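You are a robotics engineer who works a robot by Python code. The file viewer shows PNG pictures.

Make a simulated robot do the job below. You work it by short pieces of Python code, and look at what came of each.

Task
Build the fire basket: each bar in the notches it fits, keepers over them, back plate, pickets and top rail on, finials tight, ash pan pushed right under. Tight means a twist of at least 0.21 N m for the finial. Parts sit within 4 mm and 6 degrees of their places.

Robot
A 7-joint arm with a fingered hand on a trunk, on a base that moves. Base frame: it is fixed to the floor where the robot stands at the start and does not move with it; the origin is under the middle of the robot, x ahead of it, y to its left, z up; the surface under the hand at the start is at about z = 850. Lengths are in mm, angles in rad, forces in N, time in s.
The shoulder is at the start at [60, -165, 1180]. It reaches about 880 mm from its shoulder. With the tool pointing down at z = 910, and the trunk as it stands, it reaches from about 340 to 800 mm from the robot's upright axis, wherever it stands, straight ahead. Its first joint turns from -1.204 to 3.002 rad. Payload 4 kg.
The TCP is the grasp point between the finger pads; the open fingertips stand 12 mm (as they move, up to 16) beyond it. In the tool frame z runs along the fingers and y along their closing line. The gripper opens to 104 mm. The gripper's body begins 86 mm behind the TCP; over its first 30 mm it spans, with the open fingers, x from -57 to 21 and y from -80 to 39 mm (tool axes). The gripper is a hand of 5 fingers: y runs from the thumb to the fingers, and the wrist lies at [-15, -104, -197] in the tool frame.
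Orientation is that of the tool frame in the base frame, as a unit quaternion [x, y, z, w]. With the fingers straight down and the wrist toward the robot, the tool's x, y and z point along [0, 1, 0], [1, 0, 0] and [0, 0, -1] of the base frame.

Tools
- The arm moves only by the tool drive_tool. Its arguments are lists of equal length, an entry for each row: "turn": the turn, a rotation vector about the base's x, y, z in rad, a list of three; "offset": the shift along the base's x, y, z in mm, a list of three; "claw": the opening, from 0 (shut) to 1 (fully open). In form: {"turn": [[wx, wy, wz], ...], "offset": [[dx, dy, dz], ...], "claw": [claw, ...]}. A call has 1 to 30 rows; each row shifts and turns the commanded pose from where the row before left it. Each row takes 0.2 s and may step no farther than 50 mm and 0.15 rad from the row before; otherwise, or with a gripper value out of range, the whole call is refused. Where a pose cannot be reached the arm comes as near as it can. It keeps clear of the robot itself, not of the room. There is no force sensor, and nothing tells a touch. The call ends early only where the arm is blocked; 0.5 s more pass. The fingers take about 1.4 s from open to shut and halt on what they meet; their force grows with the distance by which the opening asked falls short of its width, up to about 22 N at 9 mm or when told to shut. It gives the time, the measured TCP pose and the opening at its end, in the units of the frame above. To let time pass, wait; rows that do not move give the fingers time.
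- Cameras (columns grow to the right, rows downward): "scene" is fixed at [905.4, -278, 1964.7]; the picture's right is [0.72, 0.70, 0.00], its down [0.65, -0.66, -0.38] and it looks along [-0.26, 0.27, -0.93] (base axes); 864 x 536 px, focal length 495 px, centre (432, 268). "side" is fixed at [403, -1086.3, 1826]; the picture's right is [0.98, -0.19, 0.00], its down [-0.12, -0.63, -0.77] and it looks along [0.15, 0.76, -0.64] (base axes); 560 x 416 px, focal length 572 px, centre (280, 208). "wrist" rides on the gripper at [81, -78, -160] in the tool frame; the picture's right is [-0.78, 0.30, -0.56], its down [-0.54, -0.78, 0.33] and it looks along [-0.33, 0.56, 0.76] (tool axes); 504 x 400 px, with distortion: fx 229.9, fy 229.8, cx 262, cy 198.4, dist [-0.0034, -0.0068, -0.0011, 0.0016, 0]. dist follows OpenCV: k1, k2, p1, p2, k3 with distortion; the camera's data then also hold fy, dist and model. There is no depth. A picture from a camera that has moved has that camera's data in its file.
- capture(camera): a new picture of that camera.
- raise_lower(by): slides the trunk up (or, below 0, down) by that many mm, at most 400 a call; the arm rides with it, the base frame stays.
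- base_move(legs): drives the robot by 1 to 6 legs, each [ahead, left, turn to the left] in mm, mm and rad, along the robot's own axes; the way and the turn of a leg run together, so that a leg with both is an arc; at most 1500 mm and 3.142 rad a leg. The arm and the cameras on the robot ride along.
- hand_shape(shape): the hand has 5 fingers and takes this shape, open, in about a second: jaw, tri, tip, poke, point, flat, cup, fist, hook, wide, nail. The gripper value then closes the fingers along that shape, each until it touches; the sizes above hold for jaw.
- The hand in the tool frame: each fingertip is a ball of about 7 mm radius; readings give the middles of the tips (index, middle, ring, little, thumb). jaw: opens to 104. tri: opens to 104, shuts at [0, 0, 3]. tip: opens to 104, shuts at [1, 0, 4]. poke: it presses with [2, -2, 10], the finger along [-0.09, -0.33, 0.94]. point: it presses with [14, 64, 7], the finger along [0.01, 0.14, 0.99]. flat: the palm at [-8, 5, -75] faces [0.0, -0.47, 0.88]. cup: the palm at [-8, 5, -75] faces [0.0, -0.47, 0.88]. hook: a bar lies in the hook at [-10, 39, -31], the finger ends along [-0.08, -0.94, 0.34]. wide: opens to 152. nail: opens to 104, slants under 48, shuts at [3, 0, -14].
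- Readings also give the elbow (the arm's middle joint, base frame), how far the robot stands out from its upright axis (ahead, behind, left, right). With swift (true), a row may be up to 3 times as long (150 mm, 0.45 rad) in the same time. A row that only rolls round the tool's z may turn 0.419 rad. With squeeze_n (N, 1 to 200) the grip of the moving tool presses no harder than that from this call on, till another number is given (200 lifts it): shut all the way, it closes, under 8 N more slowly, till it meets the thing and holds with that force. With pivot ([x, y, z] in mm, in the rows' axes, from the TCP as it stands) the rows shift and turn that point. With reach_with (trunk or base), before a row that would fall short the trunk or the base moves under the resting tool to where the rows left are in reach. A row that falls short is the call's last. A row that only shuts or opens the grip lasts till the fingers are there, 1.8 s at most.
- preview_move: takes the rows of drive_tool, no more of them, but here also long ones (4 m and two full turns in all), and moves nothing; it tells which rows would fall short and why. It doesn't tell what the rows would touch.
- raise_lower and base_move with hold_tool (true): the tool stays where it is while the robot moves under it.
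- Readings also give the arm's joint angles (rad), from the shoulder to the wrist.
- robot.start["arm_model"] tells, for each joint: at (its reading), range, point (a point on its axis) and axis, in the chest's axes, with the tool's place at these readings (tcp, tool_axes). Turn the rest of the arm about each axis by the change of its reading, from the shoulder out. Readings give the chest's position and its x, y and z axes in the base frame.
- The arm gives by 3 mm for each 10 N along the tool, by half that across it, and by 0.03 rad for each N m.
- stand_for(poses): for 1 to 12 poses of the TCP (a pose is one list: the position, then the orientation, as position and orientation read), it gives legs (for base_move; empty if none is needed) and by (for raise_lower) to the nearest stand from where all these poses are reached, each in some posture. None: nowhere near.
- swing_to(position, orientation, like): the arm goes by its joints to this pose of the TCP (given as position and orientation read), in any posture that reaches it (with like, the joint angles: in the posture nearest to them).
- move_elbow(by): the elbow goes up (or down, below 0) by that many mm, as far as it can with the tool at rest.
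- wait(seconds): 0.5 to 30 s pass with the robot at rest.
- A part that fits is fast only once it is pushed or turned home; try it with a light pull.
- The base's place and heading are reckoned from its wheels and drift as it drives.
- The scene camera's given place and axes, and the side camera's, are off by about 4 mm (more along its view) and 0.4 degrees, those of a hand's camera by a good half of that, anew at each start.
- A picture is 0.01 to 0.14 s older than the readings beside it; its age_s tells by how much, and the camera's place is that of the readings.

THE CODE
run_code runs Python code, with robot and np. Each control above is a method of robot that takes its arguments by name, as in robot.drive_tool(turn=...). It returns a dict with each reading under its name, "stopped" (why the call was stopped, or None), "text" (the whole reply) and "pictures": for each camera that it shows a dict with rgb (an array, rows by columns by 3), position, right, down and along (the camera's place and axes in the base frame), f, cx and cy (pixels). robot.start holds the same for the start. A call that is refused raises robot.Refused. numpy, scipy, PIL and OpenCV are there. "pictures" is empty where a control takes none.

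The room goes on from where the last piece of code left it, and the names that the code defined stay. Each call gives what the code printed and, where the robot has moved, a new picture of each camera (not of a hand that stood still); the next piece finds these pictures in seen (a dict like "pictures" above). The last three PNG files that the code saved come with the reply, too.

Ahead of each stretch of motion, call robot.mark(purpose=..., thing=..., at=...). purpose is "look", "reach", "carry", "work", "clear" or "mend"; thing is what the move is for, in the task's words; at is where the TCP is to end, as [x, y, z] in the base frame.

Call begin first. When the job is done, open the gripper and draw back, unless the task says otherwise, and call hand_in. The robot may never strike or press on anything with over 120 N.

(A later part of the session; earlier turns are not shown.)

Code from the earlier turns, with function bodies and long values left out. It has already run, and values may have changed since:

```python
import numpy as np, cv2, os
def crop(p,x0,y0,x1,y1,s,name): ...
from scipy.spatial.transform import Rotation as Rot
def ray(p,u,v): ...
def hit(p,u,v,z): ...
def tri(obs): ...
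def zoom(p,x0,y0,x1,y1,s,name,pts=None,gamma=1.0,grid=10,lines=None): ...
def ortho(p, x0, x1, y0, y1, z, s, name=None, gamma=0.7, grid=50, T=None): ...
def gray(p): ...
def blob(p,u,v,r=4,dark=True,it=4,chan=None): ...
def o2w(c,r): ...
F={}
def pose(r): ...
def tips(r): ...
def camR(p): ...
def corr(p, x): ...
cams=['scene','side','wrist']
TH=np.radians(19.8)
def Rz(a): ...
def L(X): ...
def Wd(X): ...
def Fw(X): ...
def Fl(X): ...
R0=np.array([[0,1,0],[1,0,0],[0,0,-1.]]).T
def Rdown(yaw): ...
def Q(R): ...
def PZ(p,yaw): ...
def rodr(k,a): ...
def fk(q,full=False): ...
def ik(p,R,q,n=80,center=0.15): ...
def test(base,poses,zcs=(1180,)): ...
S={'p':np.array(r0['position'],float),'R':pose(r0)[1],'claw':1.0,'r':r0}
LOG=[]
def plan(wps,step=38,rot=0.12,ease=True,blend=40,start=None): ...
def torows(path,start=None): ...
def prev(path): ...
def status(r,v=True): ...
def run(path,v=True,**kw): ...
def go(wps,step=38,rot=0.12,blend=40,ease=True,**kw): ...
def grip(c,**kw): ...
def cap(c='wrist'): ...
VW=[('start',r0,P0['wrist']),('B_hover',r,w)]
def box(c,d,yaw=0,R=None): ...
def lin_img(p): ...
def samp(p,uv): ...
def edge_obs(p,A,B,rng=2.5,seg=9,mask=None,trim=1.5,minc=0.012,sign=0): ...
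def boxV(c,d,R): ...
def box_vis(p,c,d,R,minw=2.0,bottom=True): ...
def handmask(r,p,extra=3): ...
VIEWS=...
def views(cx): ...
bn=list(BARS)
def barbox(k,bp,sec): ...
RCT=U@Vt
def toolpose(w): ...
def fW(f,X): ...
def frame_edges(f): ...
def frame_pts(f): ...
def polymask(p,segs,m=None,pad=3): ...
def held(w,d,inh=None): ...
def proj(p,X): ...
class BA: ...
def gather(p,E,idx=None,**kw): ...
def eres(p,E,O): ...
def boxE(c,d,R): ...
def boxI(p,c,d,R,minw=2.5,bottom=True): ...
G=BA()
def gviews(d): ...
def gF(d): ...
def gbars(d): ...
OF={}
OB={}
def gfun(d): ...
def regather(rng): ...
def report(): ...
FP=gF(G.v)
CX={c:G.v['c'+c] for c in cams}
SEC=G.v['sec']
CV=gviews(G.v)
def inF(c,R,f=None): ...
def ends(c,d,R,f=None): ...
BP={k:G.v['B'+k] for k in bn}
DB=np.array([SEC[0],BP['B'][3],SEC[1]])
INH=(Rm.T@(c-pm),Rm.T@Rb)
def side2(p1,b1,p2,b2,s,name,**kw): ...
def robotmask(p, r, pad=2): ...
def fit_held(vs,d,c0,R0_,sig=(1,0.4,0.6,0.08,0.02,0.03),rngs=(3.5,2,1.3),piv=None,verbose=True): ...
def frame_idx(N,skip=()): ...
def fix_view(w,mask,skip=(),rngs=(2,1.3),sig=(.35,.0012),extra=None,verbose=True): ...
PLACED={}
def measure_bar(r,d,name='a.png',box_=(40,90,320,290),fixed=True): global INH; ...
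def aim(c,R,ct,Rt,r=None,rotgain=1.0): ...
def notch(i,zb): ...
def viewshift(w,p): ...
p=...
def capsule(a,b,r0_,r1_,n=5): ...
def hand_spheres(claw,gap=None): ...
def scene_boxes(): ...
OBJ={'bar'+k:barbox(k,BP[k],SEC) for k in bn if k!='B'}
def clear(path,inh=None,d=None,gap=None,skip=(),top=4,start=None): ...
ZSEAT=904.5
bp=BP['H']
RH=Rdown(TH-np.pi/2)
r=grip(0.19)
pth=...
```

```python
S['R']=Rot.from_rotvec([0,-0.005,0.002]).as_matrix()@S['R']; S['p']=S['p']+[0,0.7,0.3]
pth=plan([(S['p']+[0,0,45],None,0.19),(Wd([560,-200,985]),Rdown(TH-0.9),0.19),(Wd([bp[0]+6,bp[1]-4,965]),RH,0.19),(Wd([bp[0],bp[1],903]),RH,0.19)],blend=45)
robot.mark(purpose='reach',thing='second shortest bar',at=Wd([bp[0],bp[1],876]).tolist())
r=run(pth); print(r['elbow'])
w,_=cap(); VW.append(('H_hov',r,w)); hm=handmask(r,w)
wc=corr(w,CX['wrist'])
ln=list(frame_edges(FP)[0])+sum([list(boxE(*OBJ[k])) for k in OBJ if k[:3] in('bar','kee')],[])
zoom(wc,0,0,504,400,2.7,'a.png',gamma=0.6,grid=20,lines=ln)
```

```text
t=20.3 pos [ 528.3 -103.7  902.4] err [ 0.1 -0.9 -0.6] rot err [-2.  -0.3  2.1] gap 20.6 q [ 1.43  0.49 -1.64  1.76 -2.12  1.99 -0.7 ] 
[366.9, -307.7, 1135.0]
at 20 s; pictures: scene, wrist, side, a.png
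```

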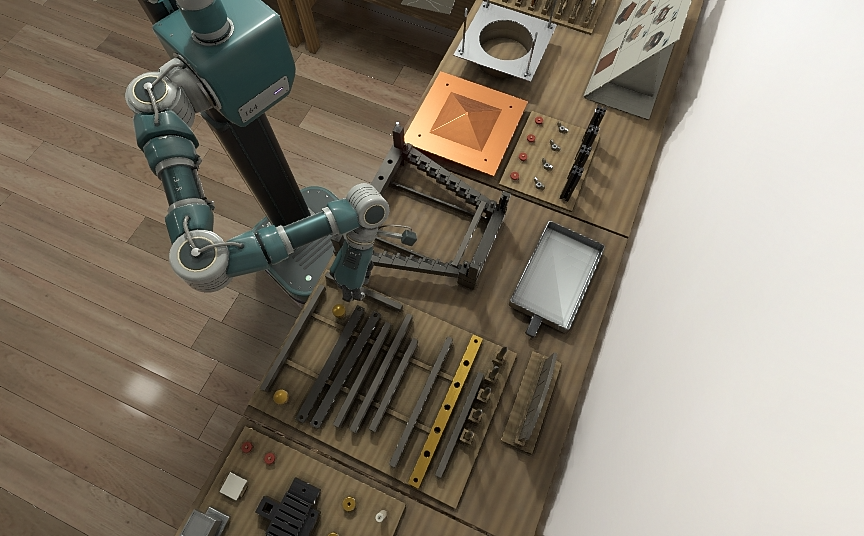

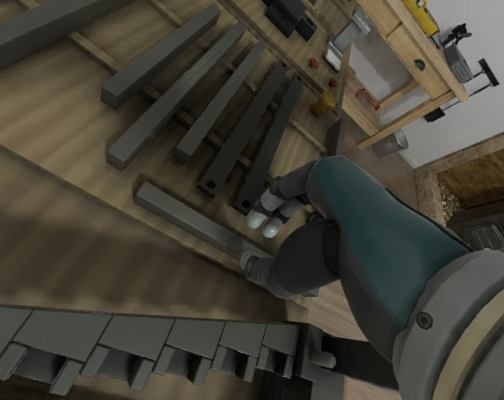

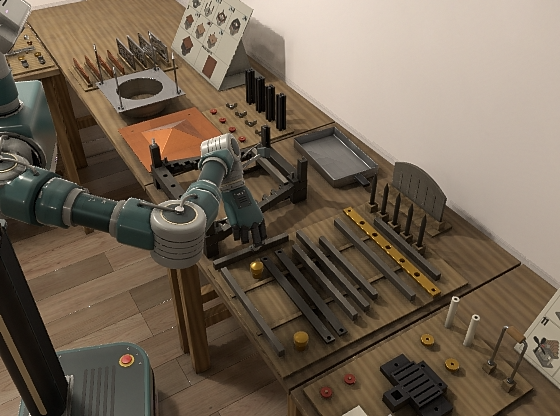

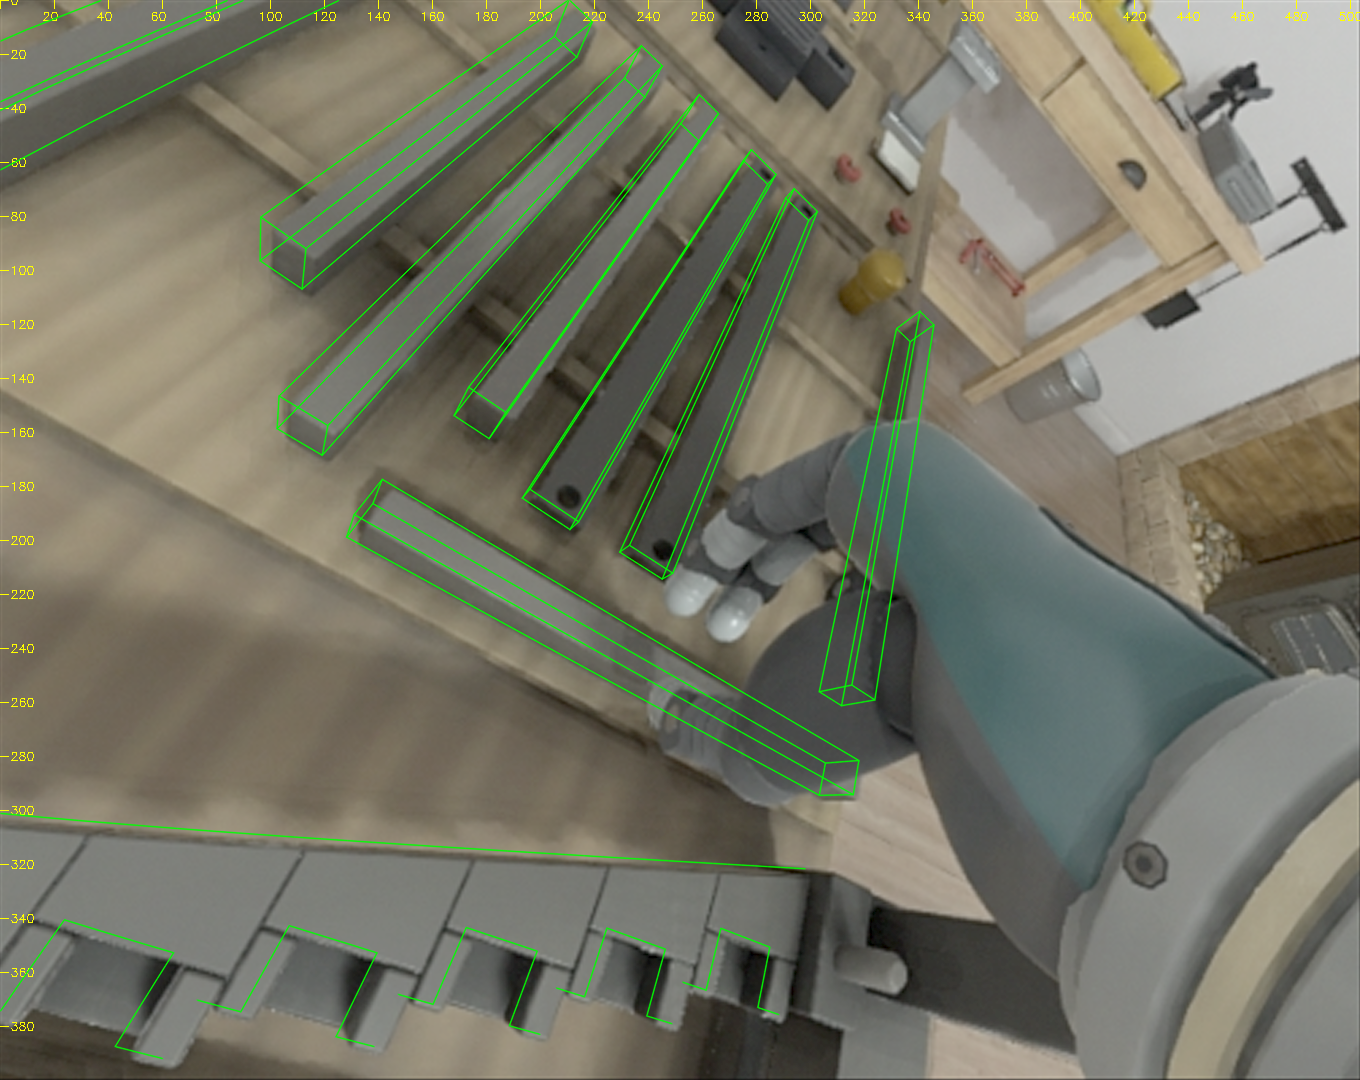

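```python
VIEWS['wH']=('wrist',w,hm); G.add('nwH',np.zeros(6),[.7]*3+[.002]*3)
for n in G.v:
    if n[0]=='n': G.pr[n]=(np.zeros(6),np.array([.7]*3+[.002]*3))
F['k1a']['wH']=blob(w,210.5,183.6,7); F['k2a']['wH']=blob(w,245,203.6,5.5); F['pinRF']['wH']=(330.5,359.6)
ROUGH=[('wH',(-1,4,-1),(69.3,355.3)),('wH',(-1,3,-1),(142.6,354.6)),('wH',(-1,2,-1),(201.5,354.2)),('wH',(-1,3,1),(112.6,346)),('wH',(-1,4,1),(29.6,344.5))]
G.solve(gfun,nfev=5); ROUGH=[]
for rng in (2,1.3):
    regather(rng); C=gviews(G.v); E,N=frame_edges(gF(G.v))
    OF['wH']=gather(C['wH'],E,[j for j,(a,s,i) in enumerate(N) if s<0 and a in('out','near','far','end')],rng=rng,seg=14,mask=hm)
    idx=[bi*12+j for bi,k in enumerate(bn) if k in 'CDEH' for j in boxI(C['wH'],*barbox(k,G.v['B'+k],G.v['sec']),bottom=False)]
    OB['wH']=gather(C['wH'],gbars(G.v),idx,rng=rng,seg=16,mask=hm)
    o=G.solve(gfun,nfev=6); print(o.cost,len(o.fun))
report()
def adopt():
    global FP,CX,SEC,BP,CV
    FP=gF(G.v); CX={c:G.v['c'+c] for c in cams}; SEC=G.v['sec']; BP={k:G.v['B'+k] for k in bn}; CV=gviews(G.v)
    for k in bn:
        if 'bar'+k in OBJ: OBJ['bar'+k]=barbox(k,BP[k],SEC)
adopt()
for k in bn: print(k,np.round(BP[k],3).tolist())
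print(SEC)
ln=list(frame_edges(FP)[0])+sum([list(boxE(*OBJ[k])) for k in OBJ if k[:3] in('bar',)],[])
zoom(CV['wH'],0,0,360,400,3.3,'a.png',gamma=0.6,grid=20,lines=ln,pts=tips(r))
print(viewshift(w,CV['wH']),L(toolpose(w)[0]),L(pose(r)[0]))
prev([(S['p']-[0,0,27],RH,0.19)]);
```

```text
214.4292959387087 1250
187.143827441666 1242
scene [ 4.17 -3.88 -5.96] [-0.01  0.48 -0.32] [2.58 2.31 1.47]
side [0.38 1.59 0.34] [-0.    0.16 -0.29] [2.11 2.06 1.78]
wrist [ 1.27 -0.13 -1.85] [-0.12 -0.03  0.23] [0.52 0.51 0.72]
nwrist [0.58 0.5  0.63] [-1.3  0.7 -0. ]
nw1 [ 0.32 -0.02 -0.13] [-0.6 -0.7 -0.6]
nw2 [-0.24  0.07  0.02] [-1.3  0.8  2.5]
nw7 [-0.43  0.   -0.12] [-0.5  1.  -0.9]
nwH [-0.13 -0.56 -0.46] [ 3.3 -1.9 -0.2]
x=374.8(0.59) y=72.46(0.52) th=0.3612(0.00) u0=46.86(0.25) pitch=30(0.02) nw=16.26(0.10) ve=148.3(0.21) vi=136(3.00) dv=7.999(0.02) zt=917.1(0.70) vo=178.5(0.29) sl=0.2688(0.00) zb=920.3(0.81) ub=16.25(0.11) ub1=288.4(0.61) ub2=315.5(0.77) zb2=915.5(1.10) hp=52(0.02) sv=157.5(0.59) sz=1005(1.23) pfu=24.34(0.64) pfv=152.6(0.38) pbu=280.3(0.62) pbv=84.77(0.36) pz=942(0.91)
A [370.558, -437.523, -0.002, 263.142, 874.38]
B [406.701, -423.081, -0.002, 182.412, 874.369]
C [551.153, -445.133, -0.0, 246.615, 874.452]
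D [587.127, -423.281, 0.001, 278.273, 874.399]
E [623.196, -437.617, 0.001, 214.741, 874.492]
F [692.771, -442.23, -0.002, 295.064, 874.495]
G [785.6, -453.455, -0.004, 230.424, 874.205]
H [461.398, -274.94, 0.001, 199.912, 868.527]
[13.53301188 19.15399646]
(array([ 1.27609471, -0.18744921,  0.39654332]), array([-0.65920525, -2.67954537,  2.65899937])) [ 458.67189706 -275.87157709  902.03107623] [ 461.94018791 -276.52457901  902.4       ]
every row is in reach
fingertips at the last pose, as now bent (base frame): [[542.0, -115.0, 872.0], [525.0, -121.0, 872.0], [502.0, -104.0, 932.0], [490.0, -107.0, 938.0], [522.0, -85.0, 873.0]]
at 20 s; pictures: scene, wrist, side, a.png
```

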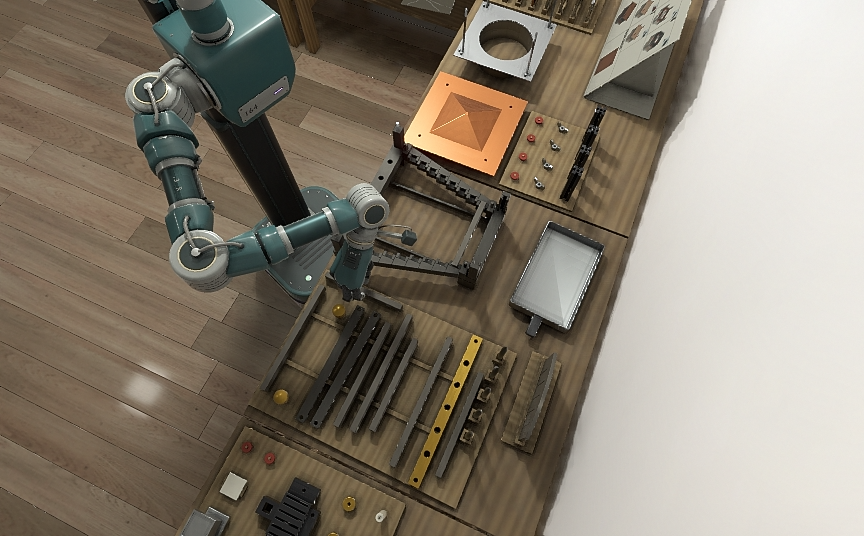

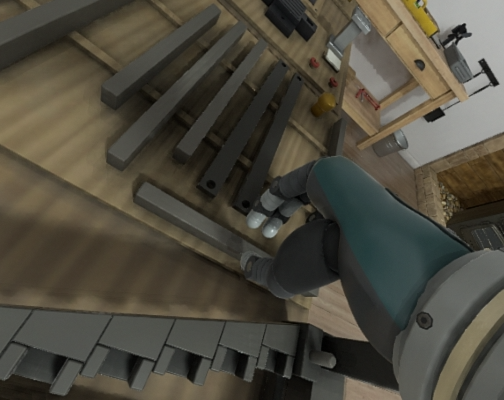

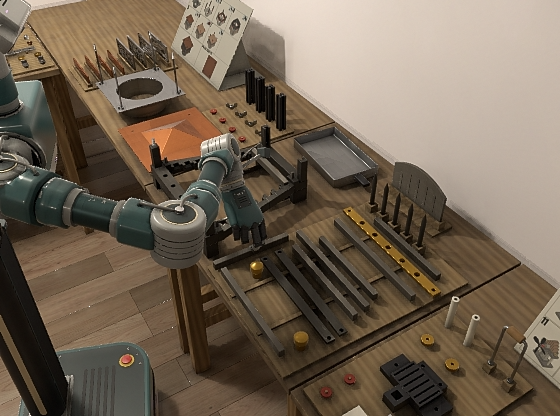

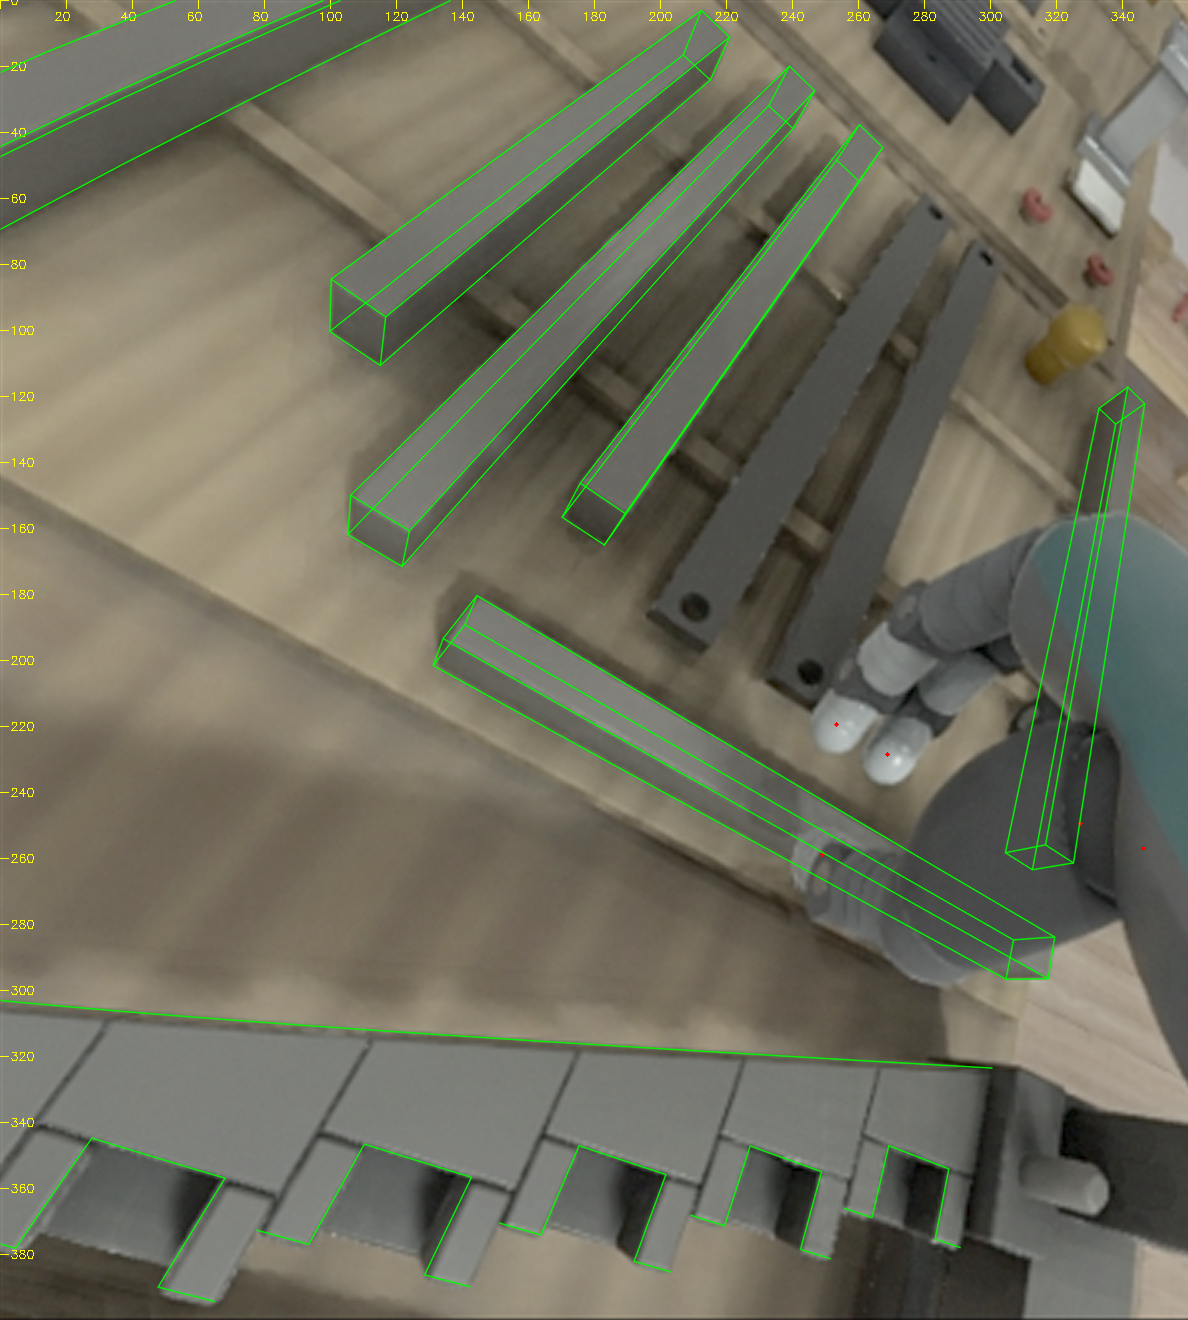

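```python
for n,rr,ww in VW:
    p_,R_=pose(rr); print(n,np.round(R_.T@(ww['position']-p_),2),np.round(Rot.from_matrix(R_.T@camR(ww)@RCT.T).as_rotvec()*1000,1), np.round(rr['joint angles'],2))
for i in range(3):
    ww,rc=cap(); print(ww['position'],ww['along'],list(rc.keys()))
for l in LOG:
    p_,R_=fk(np.array(l['joint angles'])); Rc=np.array(l['chest axes']).T
    print(np.round(np.array(l['chest position'])+Rc@p_-l['position'],1),np.round(Rot.from_matrix(Rc@R_@pose(l)[1].T).as_rotvec()*1000,1),l['chest position'])
```

```text
start [  82.75  -78.19 -158.77] [-1.  -0.8  1.2] [ 1.52  0.74 -0.98  2.03 -1.99  1.85 -2.06]
B_hover [  82.31  -79.08 -159.22] [ 1.   0.8 -1.2] [ 1.01  1.27 -1.11  1.96 -1.98  0.95 -2.75]
B_down [  81.66  -78.63 -159.46] [ 1.7 -0.6 -5.1] [ 0.95  1.26 -1.13  1.93 -2.04  0.87 -2.75]
B_grip [  81.59  -78.44 -159.56] [ 2.2 -0.1 -4.8] [ 0.95  1.26 -1.13  1.93 -2.04  0.87 -2.75]
B_hov7 [  80.6   -78.76 -160.1 ] [ 3.6  3.2 -1.8] [ 1.3   0.09 -1.31  1.37 -2.39  1.31 -2.26]
m [  80.6   -78.76 -160.1 ] [ 3.6  3.2 -1.8] [ 1.3   0.09 -1.31  1.37 -2.39  1.31 -2.26]
m [  81.19  -79.67 -159.36] [ 0.8  2.  -0.5] [ 1.29  0.09 -1.32  1.38 -2.41  1.3  -2.24]
m [  81.2   -79.44 -158.75] [-2.2  1.7  1.5] [ 1.28  0.09 -1.34  1.36 -2.43  1.29 -2.22]
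m [  80.81  -79.08 -158.18] [2.3 3.2 0.8] [ 1.27  0.09 -1.34  1.36 -2.44  1.28 -2.22]
H_hov [  79.51  -78.92 -158.68] [ 2.1 -1.3  0.4] [ 1.43  0.49 -1.64  1.76 -2.12  1.99 -0.7 ]
[ 576.1   -2.1 1060.9] [-0.1264 -0.6377 -0.7598] ['stopped', 'text', 'taken', 'pictures']
[ 576.1   -2.1 1060.9] [-0.1264 -0.6377 -0.7598] ['stopped', 'text', 'taken', 'pictures']
[ 576.1   -2.1 1060.9] [-0.1264 -0.6377 -0.7598] ['stopped', 'text', 'taken', 'pictures']
[-2.9  2.5  2.8] [-1.4 -3.3  1.1] [2.1, -4.6, 1178.9]
[-3.8  2.1  3.1] [-2.7 -3.4  0.2] [2.0, -4.8, 1178.9]
[-3.4  2.2  3.5] [-3.3 -3.3  3.3] [2.0, -4.8, 1178.9]
[-3.2  2.4  4. ] [-1.9 -2.9  1.6] [1.9, -4.9, 1178.9]
[-2.7  2.3  1.5] [-1.2 -0.5  1.6] [4.8, -0.6, 1179.1]
[-2.5  2.6  1.3] [-1.3 -4.3  1. ] [4.7, -0.6, 1179.1]
[-1.5  1.9  1. ] [-2.3 -5.4 -0.1] [4.7, -0.5, 1179.1]
[-1.9  0.4  1.6] [-1.9 -1.8 -0.9] [3.3, -1.4, 1179.4]
[-3.   0.6  1.4] [-1.9 -1.8  0.6] [3.4, -1.3, 1179.3]
[-3.4  1.5  0.9] [-3.8 -2.4  0.4] [2.8, -2.9, 1180.5]
at 20 s; pictures: none, as the robot has not moved
```

```python
RCT=np.mean([pose(rr)[1].T@camR(ww) for _,rr,ww in VW],0); U,_,Vt=np.linalg.svd(RCT); RCT=U@Vt
PCT=np.mean([pose(rr)[1].T@(ww['position']-pose(rr)[0]) for _,rr,ww in VW],0); print(PCT)
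def truetool(wc):
    x=CX['wrist']; R=camR(wc)@Rot.from_rotvec(x[3:]).as_matrix().T; pos=wc['position']-R@x[:3]
    Rt=R@RCT.T; return pos-Rt@PCT,Rt
def fused(r,w):
    p_,R_=pose(r); q=dict(w); Rc=camR(w); U,_,Vt=np.linalg.svd(Rc); Rc=U@Vt
    dv=Rot.from_matrix(R_@RCT@Rc.T).as_rotvec(); R=Rot.from_rotvec(dv/2).as_matrix()@Rc
    pt=(toolpose(w)[0]+p_)/2
    q['position']=pt+R@RCT.T@PCT; q['right'],q['down'],q['along']=R.T
    return q
pt,Rt=truetool(CV['wH']); print(L(pt),Rot.from_matrix(Rt@RH.T).as_rotvec()*1000)
bp=BP['H']; tgt=Wd([bp[0]-0.3,bp[1],876.8])
dxy=tgt-pt; 
r=go([(S['p']+[dxy[0],dxy[1],-10],None,0.19),(S['p']+dxy,None,0.19)],step=12)
r=grip(0.0); print(r['fingertips'])
def grab_measure(r,key,d,name='a.png',sig=(1,1,0.3,.01,.003,.02),others=True,box_=(40,90,320,290)):
    """pose of the gripped thing in the hand, while it still lies on the board"""
    global INH
    w,_=cap(); w=fused(r,w); VW.append(('g',r,w)); hm=handmask(r,w)
    c,_,R=OBJ[key]; wc=corr(w,CX['wrist'])
    if (R[:,1]@pose(r)[1][:,0])<0: R=R@Rz(np.pi)
    c,d,R=fit_held([(wc,hm,0.3)],d,c,R,sig=sig)
    pm,Rm=truetool(wc); INH=(Rm.T@(c-pm),Rm.T@R); print('in hand',np.round(INH[0],2),np.round(Rot.from_matrix(R0@INH[1]).as_rotvec()*1000,1))
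    zoom(wc,*box_,4,name,gamma=0.6,grid=20,lines=list(boxE(c,d,R)),pts=tips(r))
DB=np.array([SEC[0],BP['H'][3],SEC[1]])
grab_measure(r,'barH',DB)
```

```text
[  81.22053167  -78.89511624 -159.21719271]
[ 460.84643511 -276.86741147  902.40880407] [-2.77260272 -0.44605609  3.24979802]
t=21.6 pos [ 528.  -101.8  877.5] err [ 0.2 -0.9  0.1] rot err [-1.6 -2.3  4.1] gap 20.6 q [ 1.49  0.46 -1.78  1.74 -2.06  1.87 -0.64] 
t=22.9 pos [ 528.2 -102.1  877.2] err [ 0.4 -1.2 -0.2] rot err [-1.6 -2.3  4.1] gap 10.2 q [ 1.49  0.46 -1.78  1.74 -2.06  1.87 -0.64] 
[[8.3, 10.7, 5.1], [-7.5, 10.9, 4.3], [-25.3, -7.0, -60.3], [-35.3, -8.4, -65.9], [-0.3, -12.3, 1.7]]
held: n [34] rms [0.14] shift [-0.36 -0.39  0.  ] turn [ 1.2 -4.2  5.6] sd [0.15 0.16 0.28] [2.8 5.  1.8]
in hand [-0.85 -0.34  8.67] [ 1.  -1.7  2.3]
at 23 s; pictures: scene, wrist, side, a.png
```

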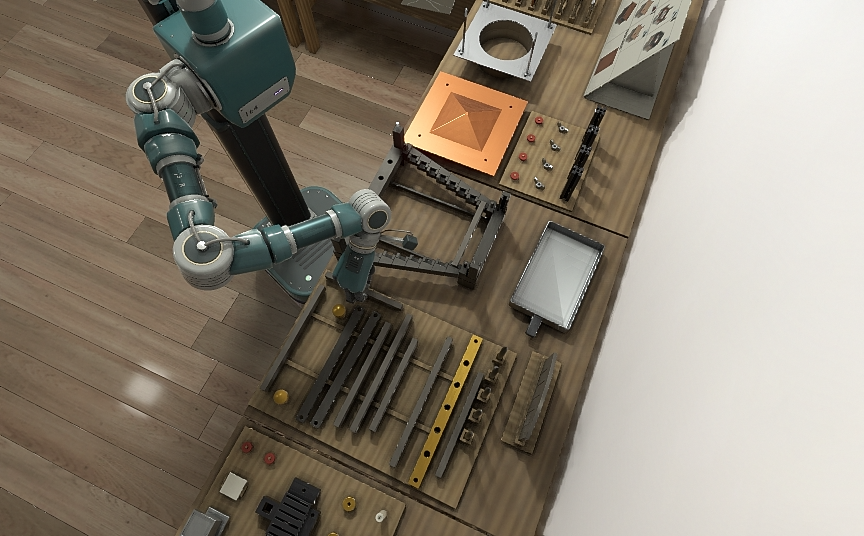

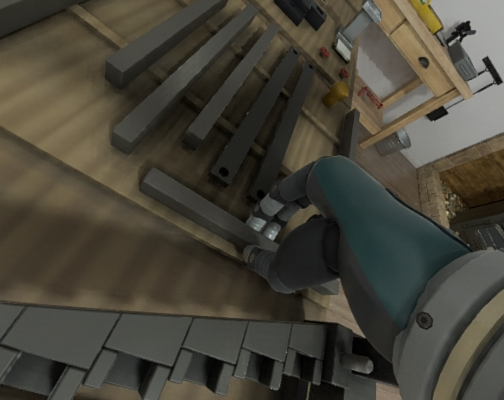

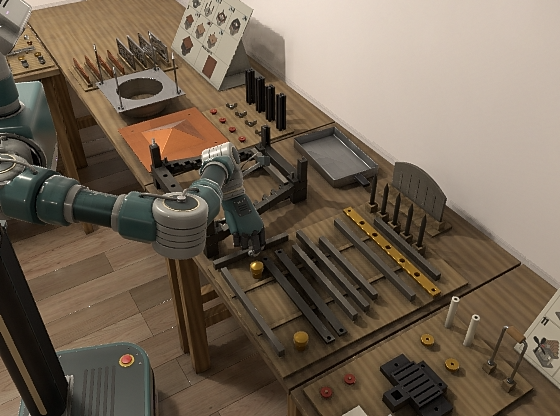

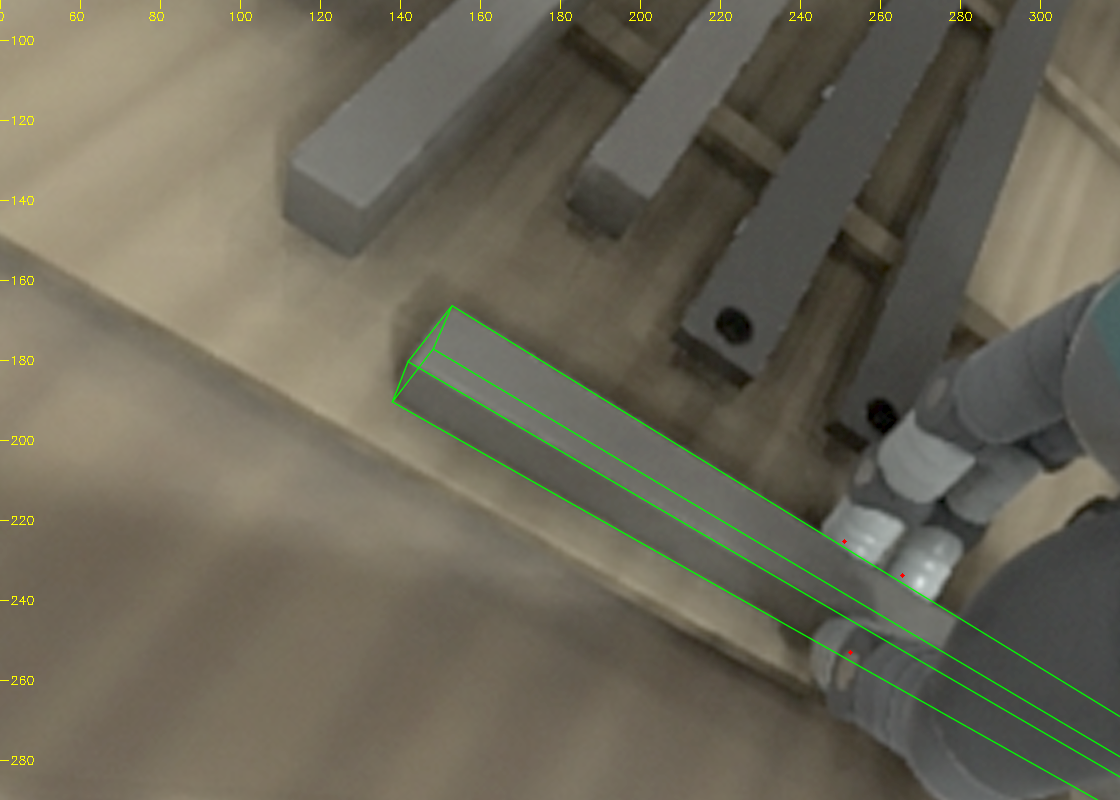

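```python
def held(w,d,inh=None):
    pm,Rm=toolpose(w); inh=inh or INH
    return pm+Rm@inh[0],np.array(d,float),Rm@inh[1]
def measure_bar(r,d,name='a.png',box_=(20,70,330,300),fixed=True,sig=(1,0.4,0.6,0.05,0.02,0.03),skip=(),upd=False):
    global INH,WC
    w,_=cap(); w=fused(r,w); VW.append(('m',r,w)); hm=handmask(r,w); c,d,R=held(w,d)
    m=polymask(corr(w,CX['wrist']),boxV(c,d,R),hm,4)
    for b_ in PLACED.values(): m=polymask(corr(w,CX['wrist']),boxV(*b_),m,2)
    wc=fix_view(w,m,rngs=(3,2,1.3),sig=(.8,.002)); vs=[(wc,hm,0.3)]; WC=wc
    pm,Rm=truetool(wc); c,R=pm+Rm@INH[0],Rm@INH[1]
    if fixed:
        for cn in ('scene','side'):
            p=corr(cap(cn)[0],CX[cn]); vs.append((p,robotmask(p,r),0.3))
    c,d,R=fit_held(vs,d,c,R,sig=sig)
    if upd: INH=(Rm.T@(c-pm),Rm.T@R)
    a,b=inF(c,R); print('in frame',np.round(a,2).tolist(),np.round(b*1000,1).tolist(),'ends',*[e.tolist() for e in ends(c,d,R)],'chest',r['chest position'])
    zoom(wc,*box_,4.4,name,gamma=0.6,grid=20,lines=list(frame_edges(FP)[0])+list(boxE(c,d,R)))
    return c,d,R
def tcp_for(c,R,inh=None):
    inh=inh or INH; Rt=R@inh[1].T
    return c-Rt@inh[0],Rt
ZSEAT=FP['zt']-11.6; PLACED['B']=(notch(7,ZSEAT),PLACED['B'][1],Rz(FP['th']))
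del OBJ['barH']
pe,Re=tcp_for(notch(6,FP['zt']+5),Rz(FP['th']))
pth=plan([(S['p']+Wd([3,-3,62]),None,0),(Wd([530,-250,975]),Rdown(TH-1.0),0),(pe+Wd([-12,-25,38]),Re,0),(pe+[0,0,25],Re,0),(pe,Re,0)],step=32,rot=0.11,blend=40)
clear(pth,INH,DB,gap=9,top=8); prev(pth)
robot.mark(purpose='carry',thing='second shortest bar',at=(pe-[0,0,16]).tolist())
```

```text
clear: held-strL 6.1@18, held-strR 6.1@18, hand-pB 9.7@18, held-table 14.7@0, hand-postR 15.9@0, held-pB 16.5@18, hand-strR 17.0@0, held-barD 17.3@1 of 19
every row is in reach
fingertips at the last pose, as now bent (base frame): [[594.0, 165.0, 937.0], [600.0, 150.0, 937.0], [589.0, 128.0, 1001.0], [592.0, 118.0, 1007.0], [575.0, 150.0, 939.0]]
at 23 s; pictures: scene, wrist, side
```

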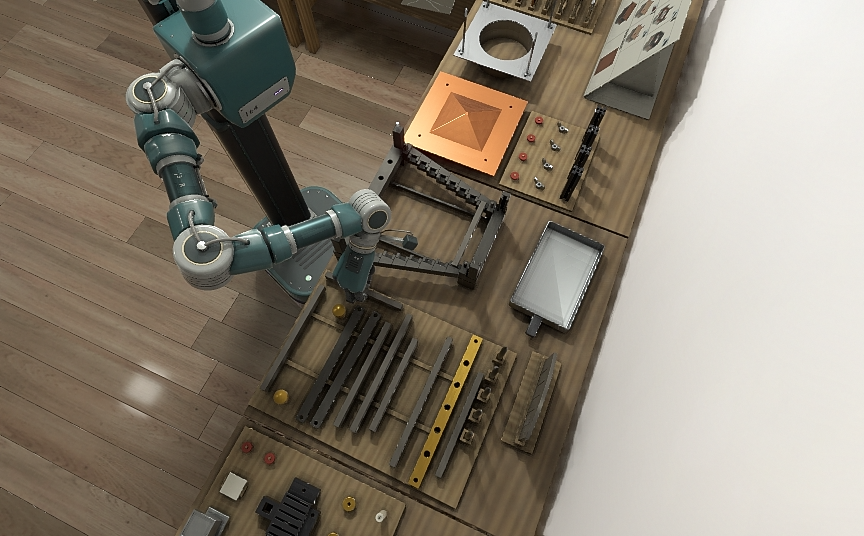

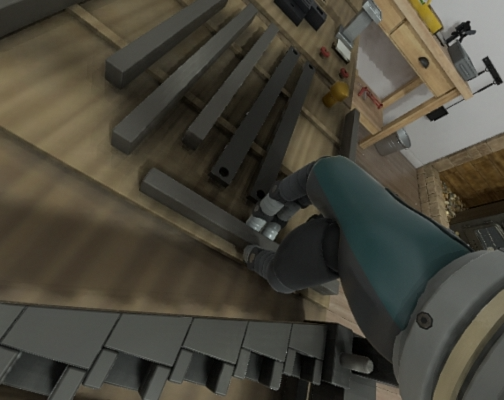

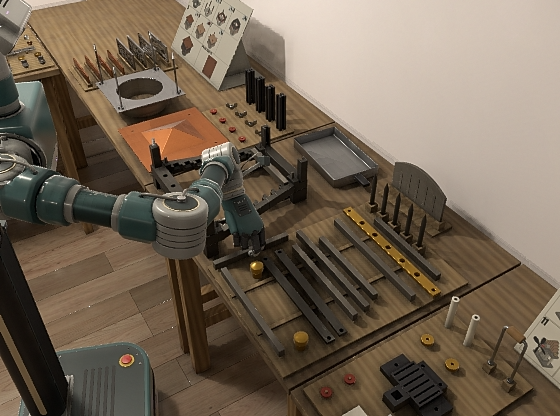

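```python
r=run(pth); print(r['fingertips'])
c,d,Rb=measure_bar(r,DB)
```

```text
t=27.1 pos [587.2 155.1 940.7] err [0.1 1.5 0.3] rot err [-2.9 -0.6 -1.8] gap 9.5 q [ 1.67  0.14 -1.82  1.5  -2.08  1.04 -1.93] 
[[7.1, 12.5, 3.8], [-7.5, 10.9, 4.3], [-25.0, -4.2, -65.8], [-36.6, -5.9, -70.7], [-0.3, -12.3, 1.7]]
view: n 54 rms 0.30 [ 0.38 -0.36 -0.06] [-1.2  0.1 -0.5]
held: n [36, 2, 5] rms [0.1, 0.19, 0.22] shift [-0.29  0.29  0.03] turn [ 12.8  16.5 -19.2] sd [0.19 0.13 0.4 ] [5.4 5.8 2.5]
in frame [227.54, 1.34, 931.94] [9.1, 18.0, -21.8] ends [229.56, 101.35, 923.26] [225.18, -98.5, 921.48] chest [4.0, -0.9, 1181.2]
at 27 s; pictures: scene, wrist, side, a.png
```

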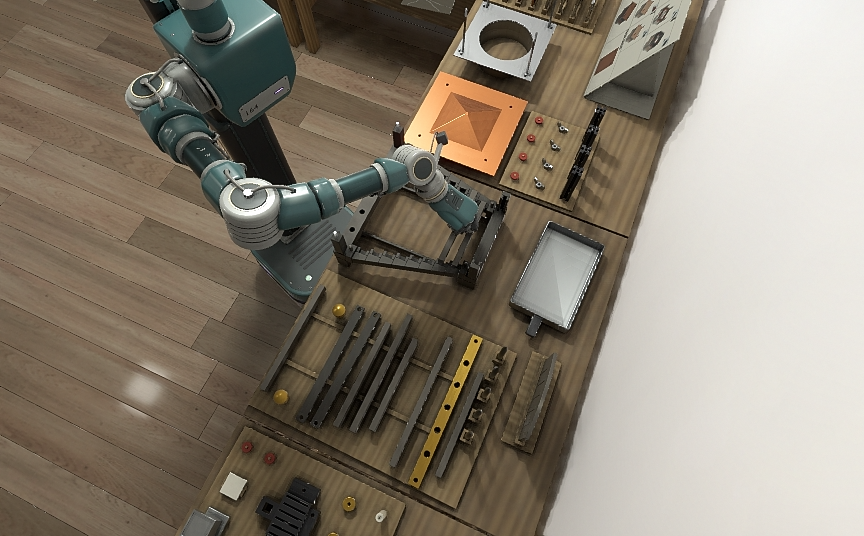

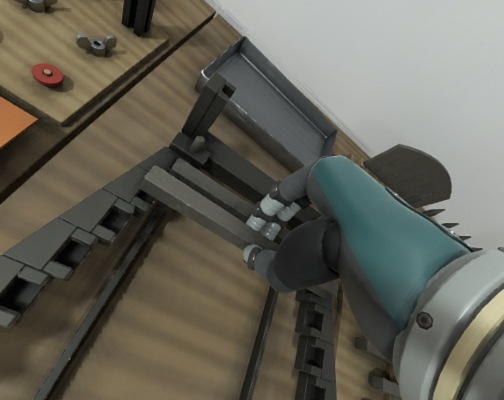

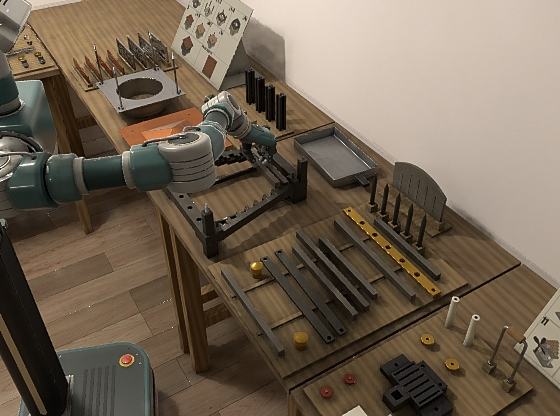

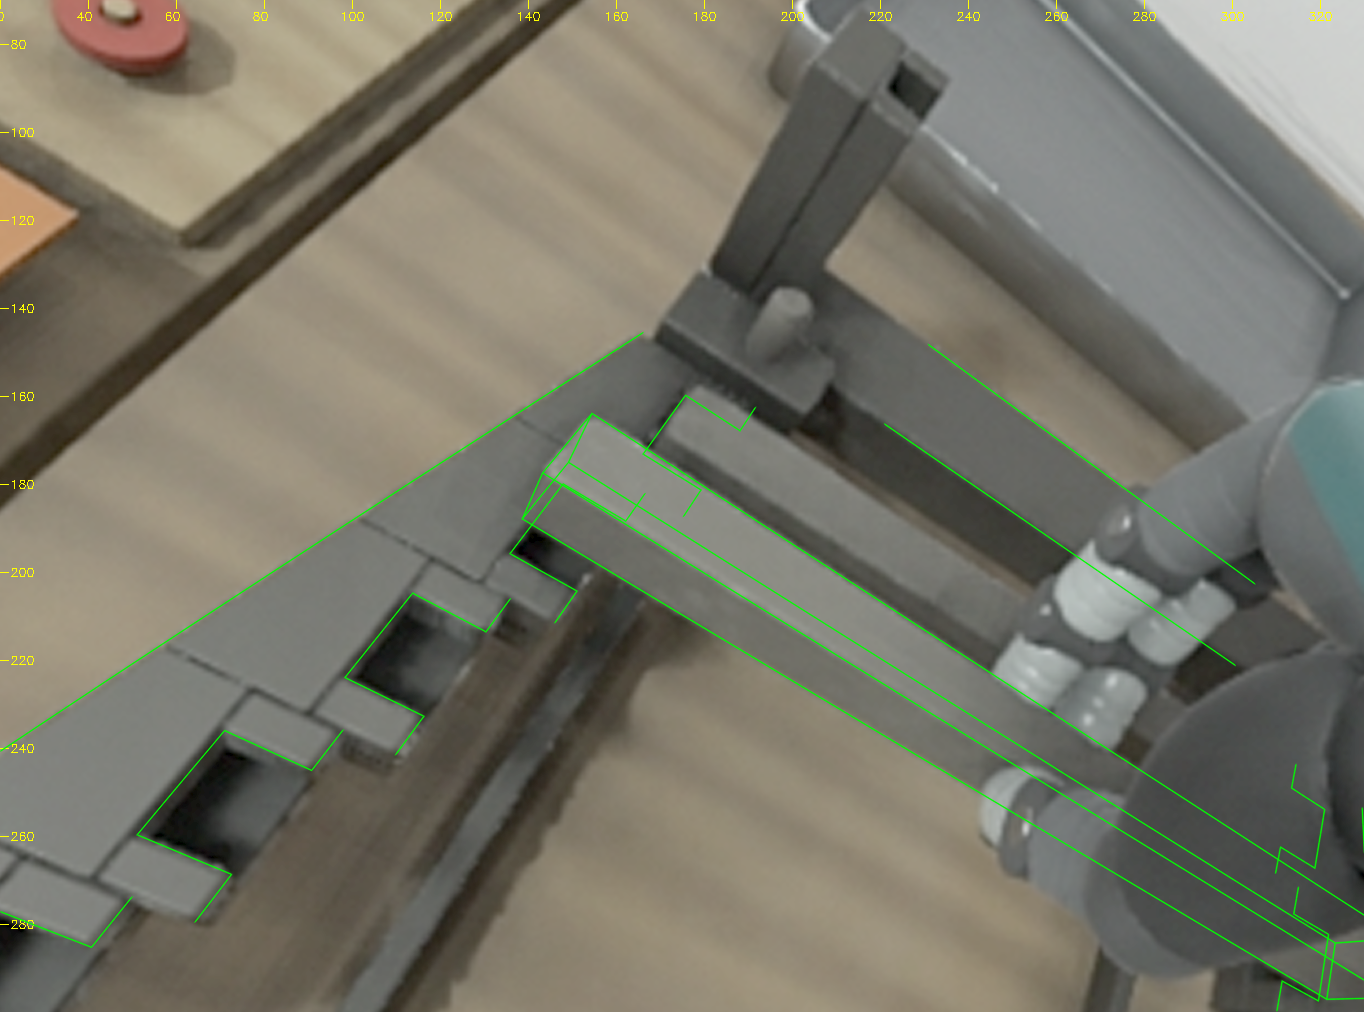

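```python
def barlen(i): return 294.65-16*i
def errs(c,d,R,i):
    e=ends(c,d,R); u=FP['u0']+30*i
    return np.array([e[0][0]-u,e[1][0]-u,(e[0][1]+e[1][1])/2,min(e[0][2],e[1][2])-FP['zt']])
def level(R,keep=0.0):
    v=inF(np.zeros(3),R)[1]; return Rz(FP['th'])@Rot.from_rotvec([v[0]*keep if abs(v[0])<0.008 else v[0]*0.3,v[1] if abs(v[1])<0.02 else v[1]*0.3,0]).as_matrix()
def servo(c,d,R,i,tries=3,zh=2.5):
    for k in range(tries):
        e=errs(c,d,R,i); print('  errs',np.round(e,2))
        if np.abs(e[:2]).max()<1.1 and abs(e[2])<1.4: return c,d,R,True
        Rt=level(R,1.0); ct=notch(i,FP['zt']+zh); ct[:2]+=(Rt[:,2]*d[2]/2)[:2]
        p_,R_=aim(c,R,ct,Rt); r=go([(p_,R_,0)],step=6)
        c,d,R=measure_bar(r,d)
    e=errs(c,d,R,i); print('  errs',np.round(e,2))
    return c,d,R,np.abs(e[:2]).max()<1.1 and abs(e[2])<1.4
def seat(c,d,R,i,above=-0.5):
    Rt=level(R,1.0); v=inF(c,R); ct=notch(i,0); ct[2]=c[2]-0.7; ct[:2]+=(Rt[:,2]*d[2]/2)[:2]
    p_,R_=aim(c,R,ct,Rt,rotgain=0.8); dz=ct[2]-d[2]/2-(ZSEAT+above)
    r=run([(p_,R_,0)]+[(p_-[0,0,dz*t],R_,0) for t in (0.15,0.4,0.7,0.9,1.0)])
    return measure_bar(r,d,'b.png')
DB=np.array([SEC[0],barlen(6),SEC[1]]); c=c+Rb[:,1]*0.63; INH=(INH[0]+INH[1][:,1]*0.63,INH[1])
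c,d,Rb,ok=servo(c,DB,Rb,6)
if ok: c,d,Rb=seat(c,d,Rb,6); print(errs(c,d,Rb,6),S['r']['fingertips'])
```

```text
errs [ 2.7  -1.65  2.05  4.38]
t=27.8 pos [585.4 152.3 936.7] err [-1.9  0.7 -0.9] rot err [-1.7 -5.   3.5] gap 9.5 q [ 1.66  0.15 -1.82  1.51 -2.08  1.03 -1.95] 
view: n 54 rms 0.33 [ 0.92 -1.31  0.04] [-2.4  1.2  0.1]
held: n [37, 2, 5] rms [0.13, 0.19, 0.22] shift [-0.29  0.11  0.07] turn [ 15.1  16.9 -18.5] sd [0.18 0.15 0.39] [5.6 5.8 2.6]
in frame [226.35, 0.04, 929.06] [4.4, 14.3, 5.0] ends [225.72, 99.4, 919.92] [226.7, -99.24, 919.05] chest [4.0, -0.9, 1181.2]
  errs [-1.14 -0.16  0.08  1.93]
t=28.3 pos [585.8 152.3 936.9] err [-2.1  0.6 -0.9] rot err [-2.2 -2.2 -1.5] gap 9.5 q [ 1.66  0.15 -1.82  1.51 -2.08  1.03 -1.94] 
view: n 53 rms 0.31 [ 0.48 -1.16 -0.04] [-1.3  0.6 -0.1]
held: n [37, 2, 5] rms [0.14, 0.24, 0.19] shift [-0.26  0.18 -0.01] turn [ 12.5  17.7 -17.8] sd [0.18 0.15 0.39] [5.6 5.8 2.7]
in frame [226.53, 0.12, 929.24] [2.4, 16.8, -3.7] ends [226.74, 99.47, 919.9] [226.0, -99.18, 919.42] chest [3.9, -0.8, 1181.2]
  errs [-0.12 -0.86  0.14  2.3 ]
t=29.8 pos [587.4 152.8 927.8] err [-1.   1.   4.7] rot err [  2.2 -10.    2.8] gap 8.3 q [ 1.64  0.14 -1.84  1.5  -2.11  1.01 -1.94] 
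view: n 55 rms 0.28 [ 0.49 -0.92  0.07] [-2.7  1.  -0.3]
held: n [34, 2, 4] rms [0.12, 0.19, 0.23] shift [-0.63  0.53 -0.53] turn [ -7.4  12.5 -17.6] sd [0.2  0.15 0.41] [6.  6.  3.2]
in frame [226.91, -0.22, 918.58] [-16.4, 5.1, 4.7] ends [226.39, 98.93, 907.37] [227.34, -99.69, 910.63] chest [2.1, -1.0, 1182.4]
[-0.46639793  0.48360207 -0.38       -9.75338057] [[9.0, 11.4, 4.4], [-7.5, 10.9, 4.3], [-25.0, -4.2, -65.8], [-36.6, -5.9, -70.7], [-0.3, -12.3, 1.7]]
at 30 s; pictures: scene, wrist, side, a.png, b.png
```

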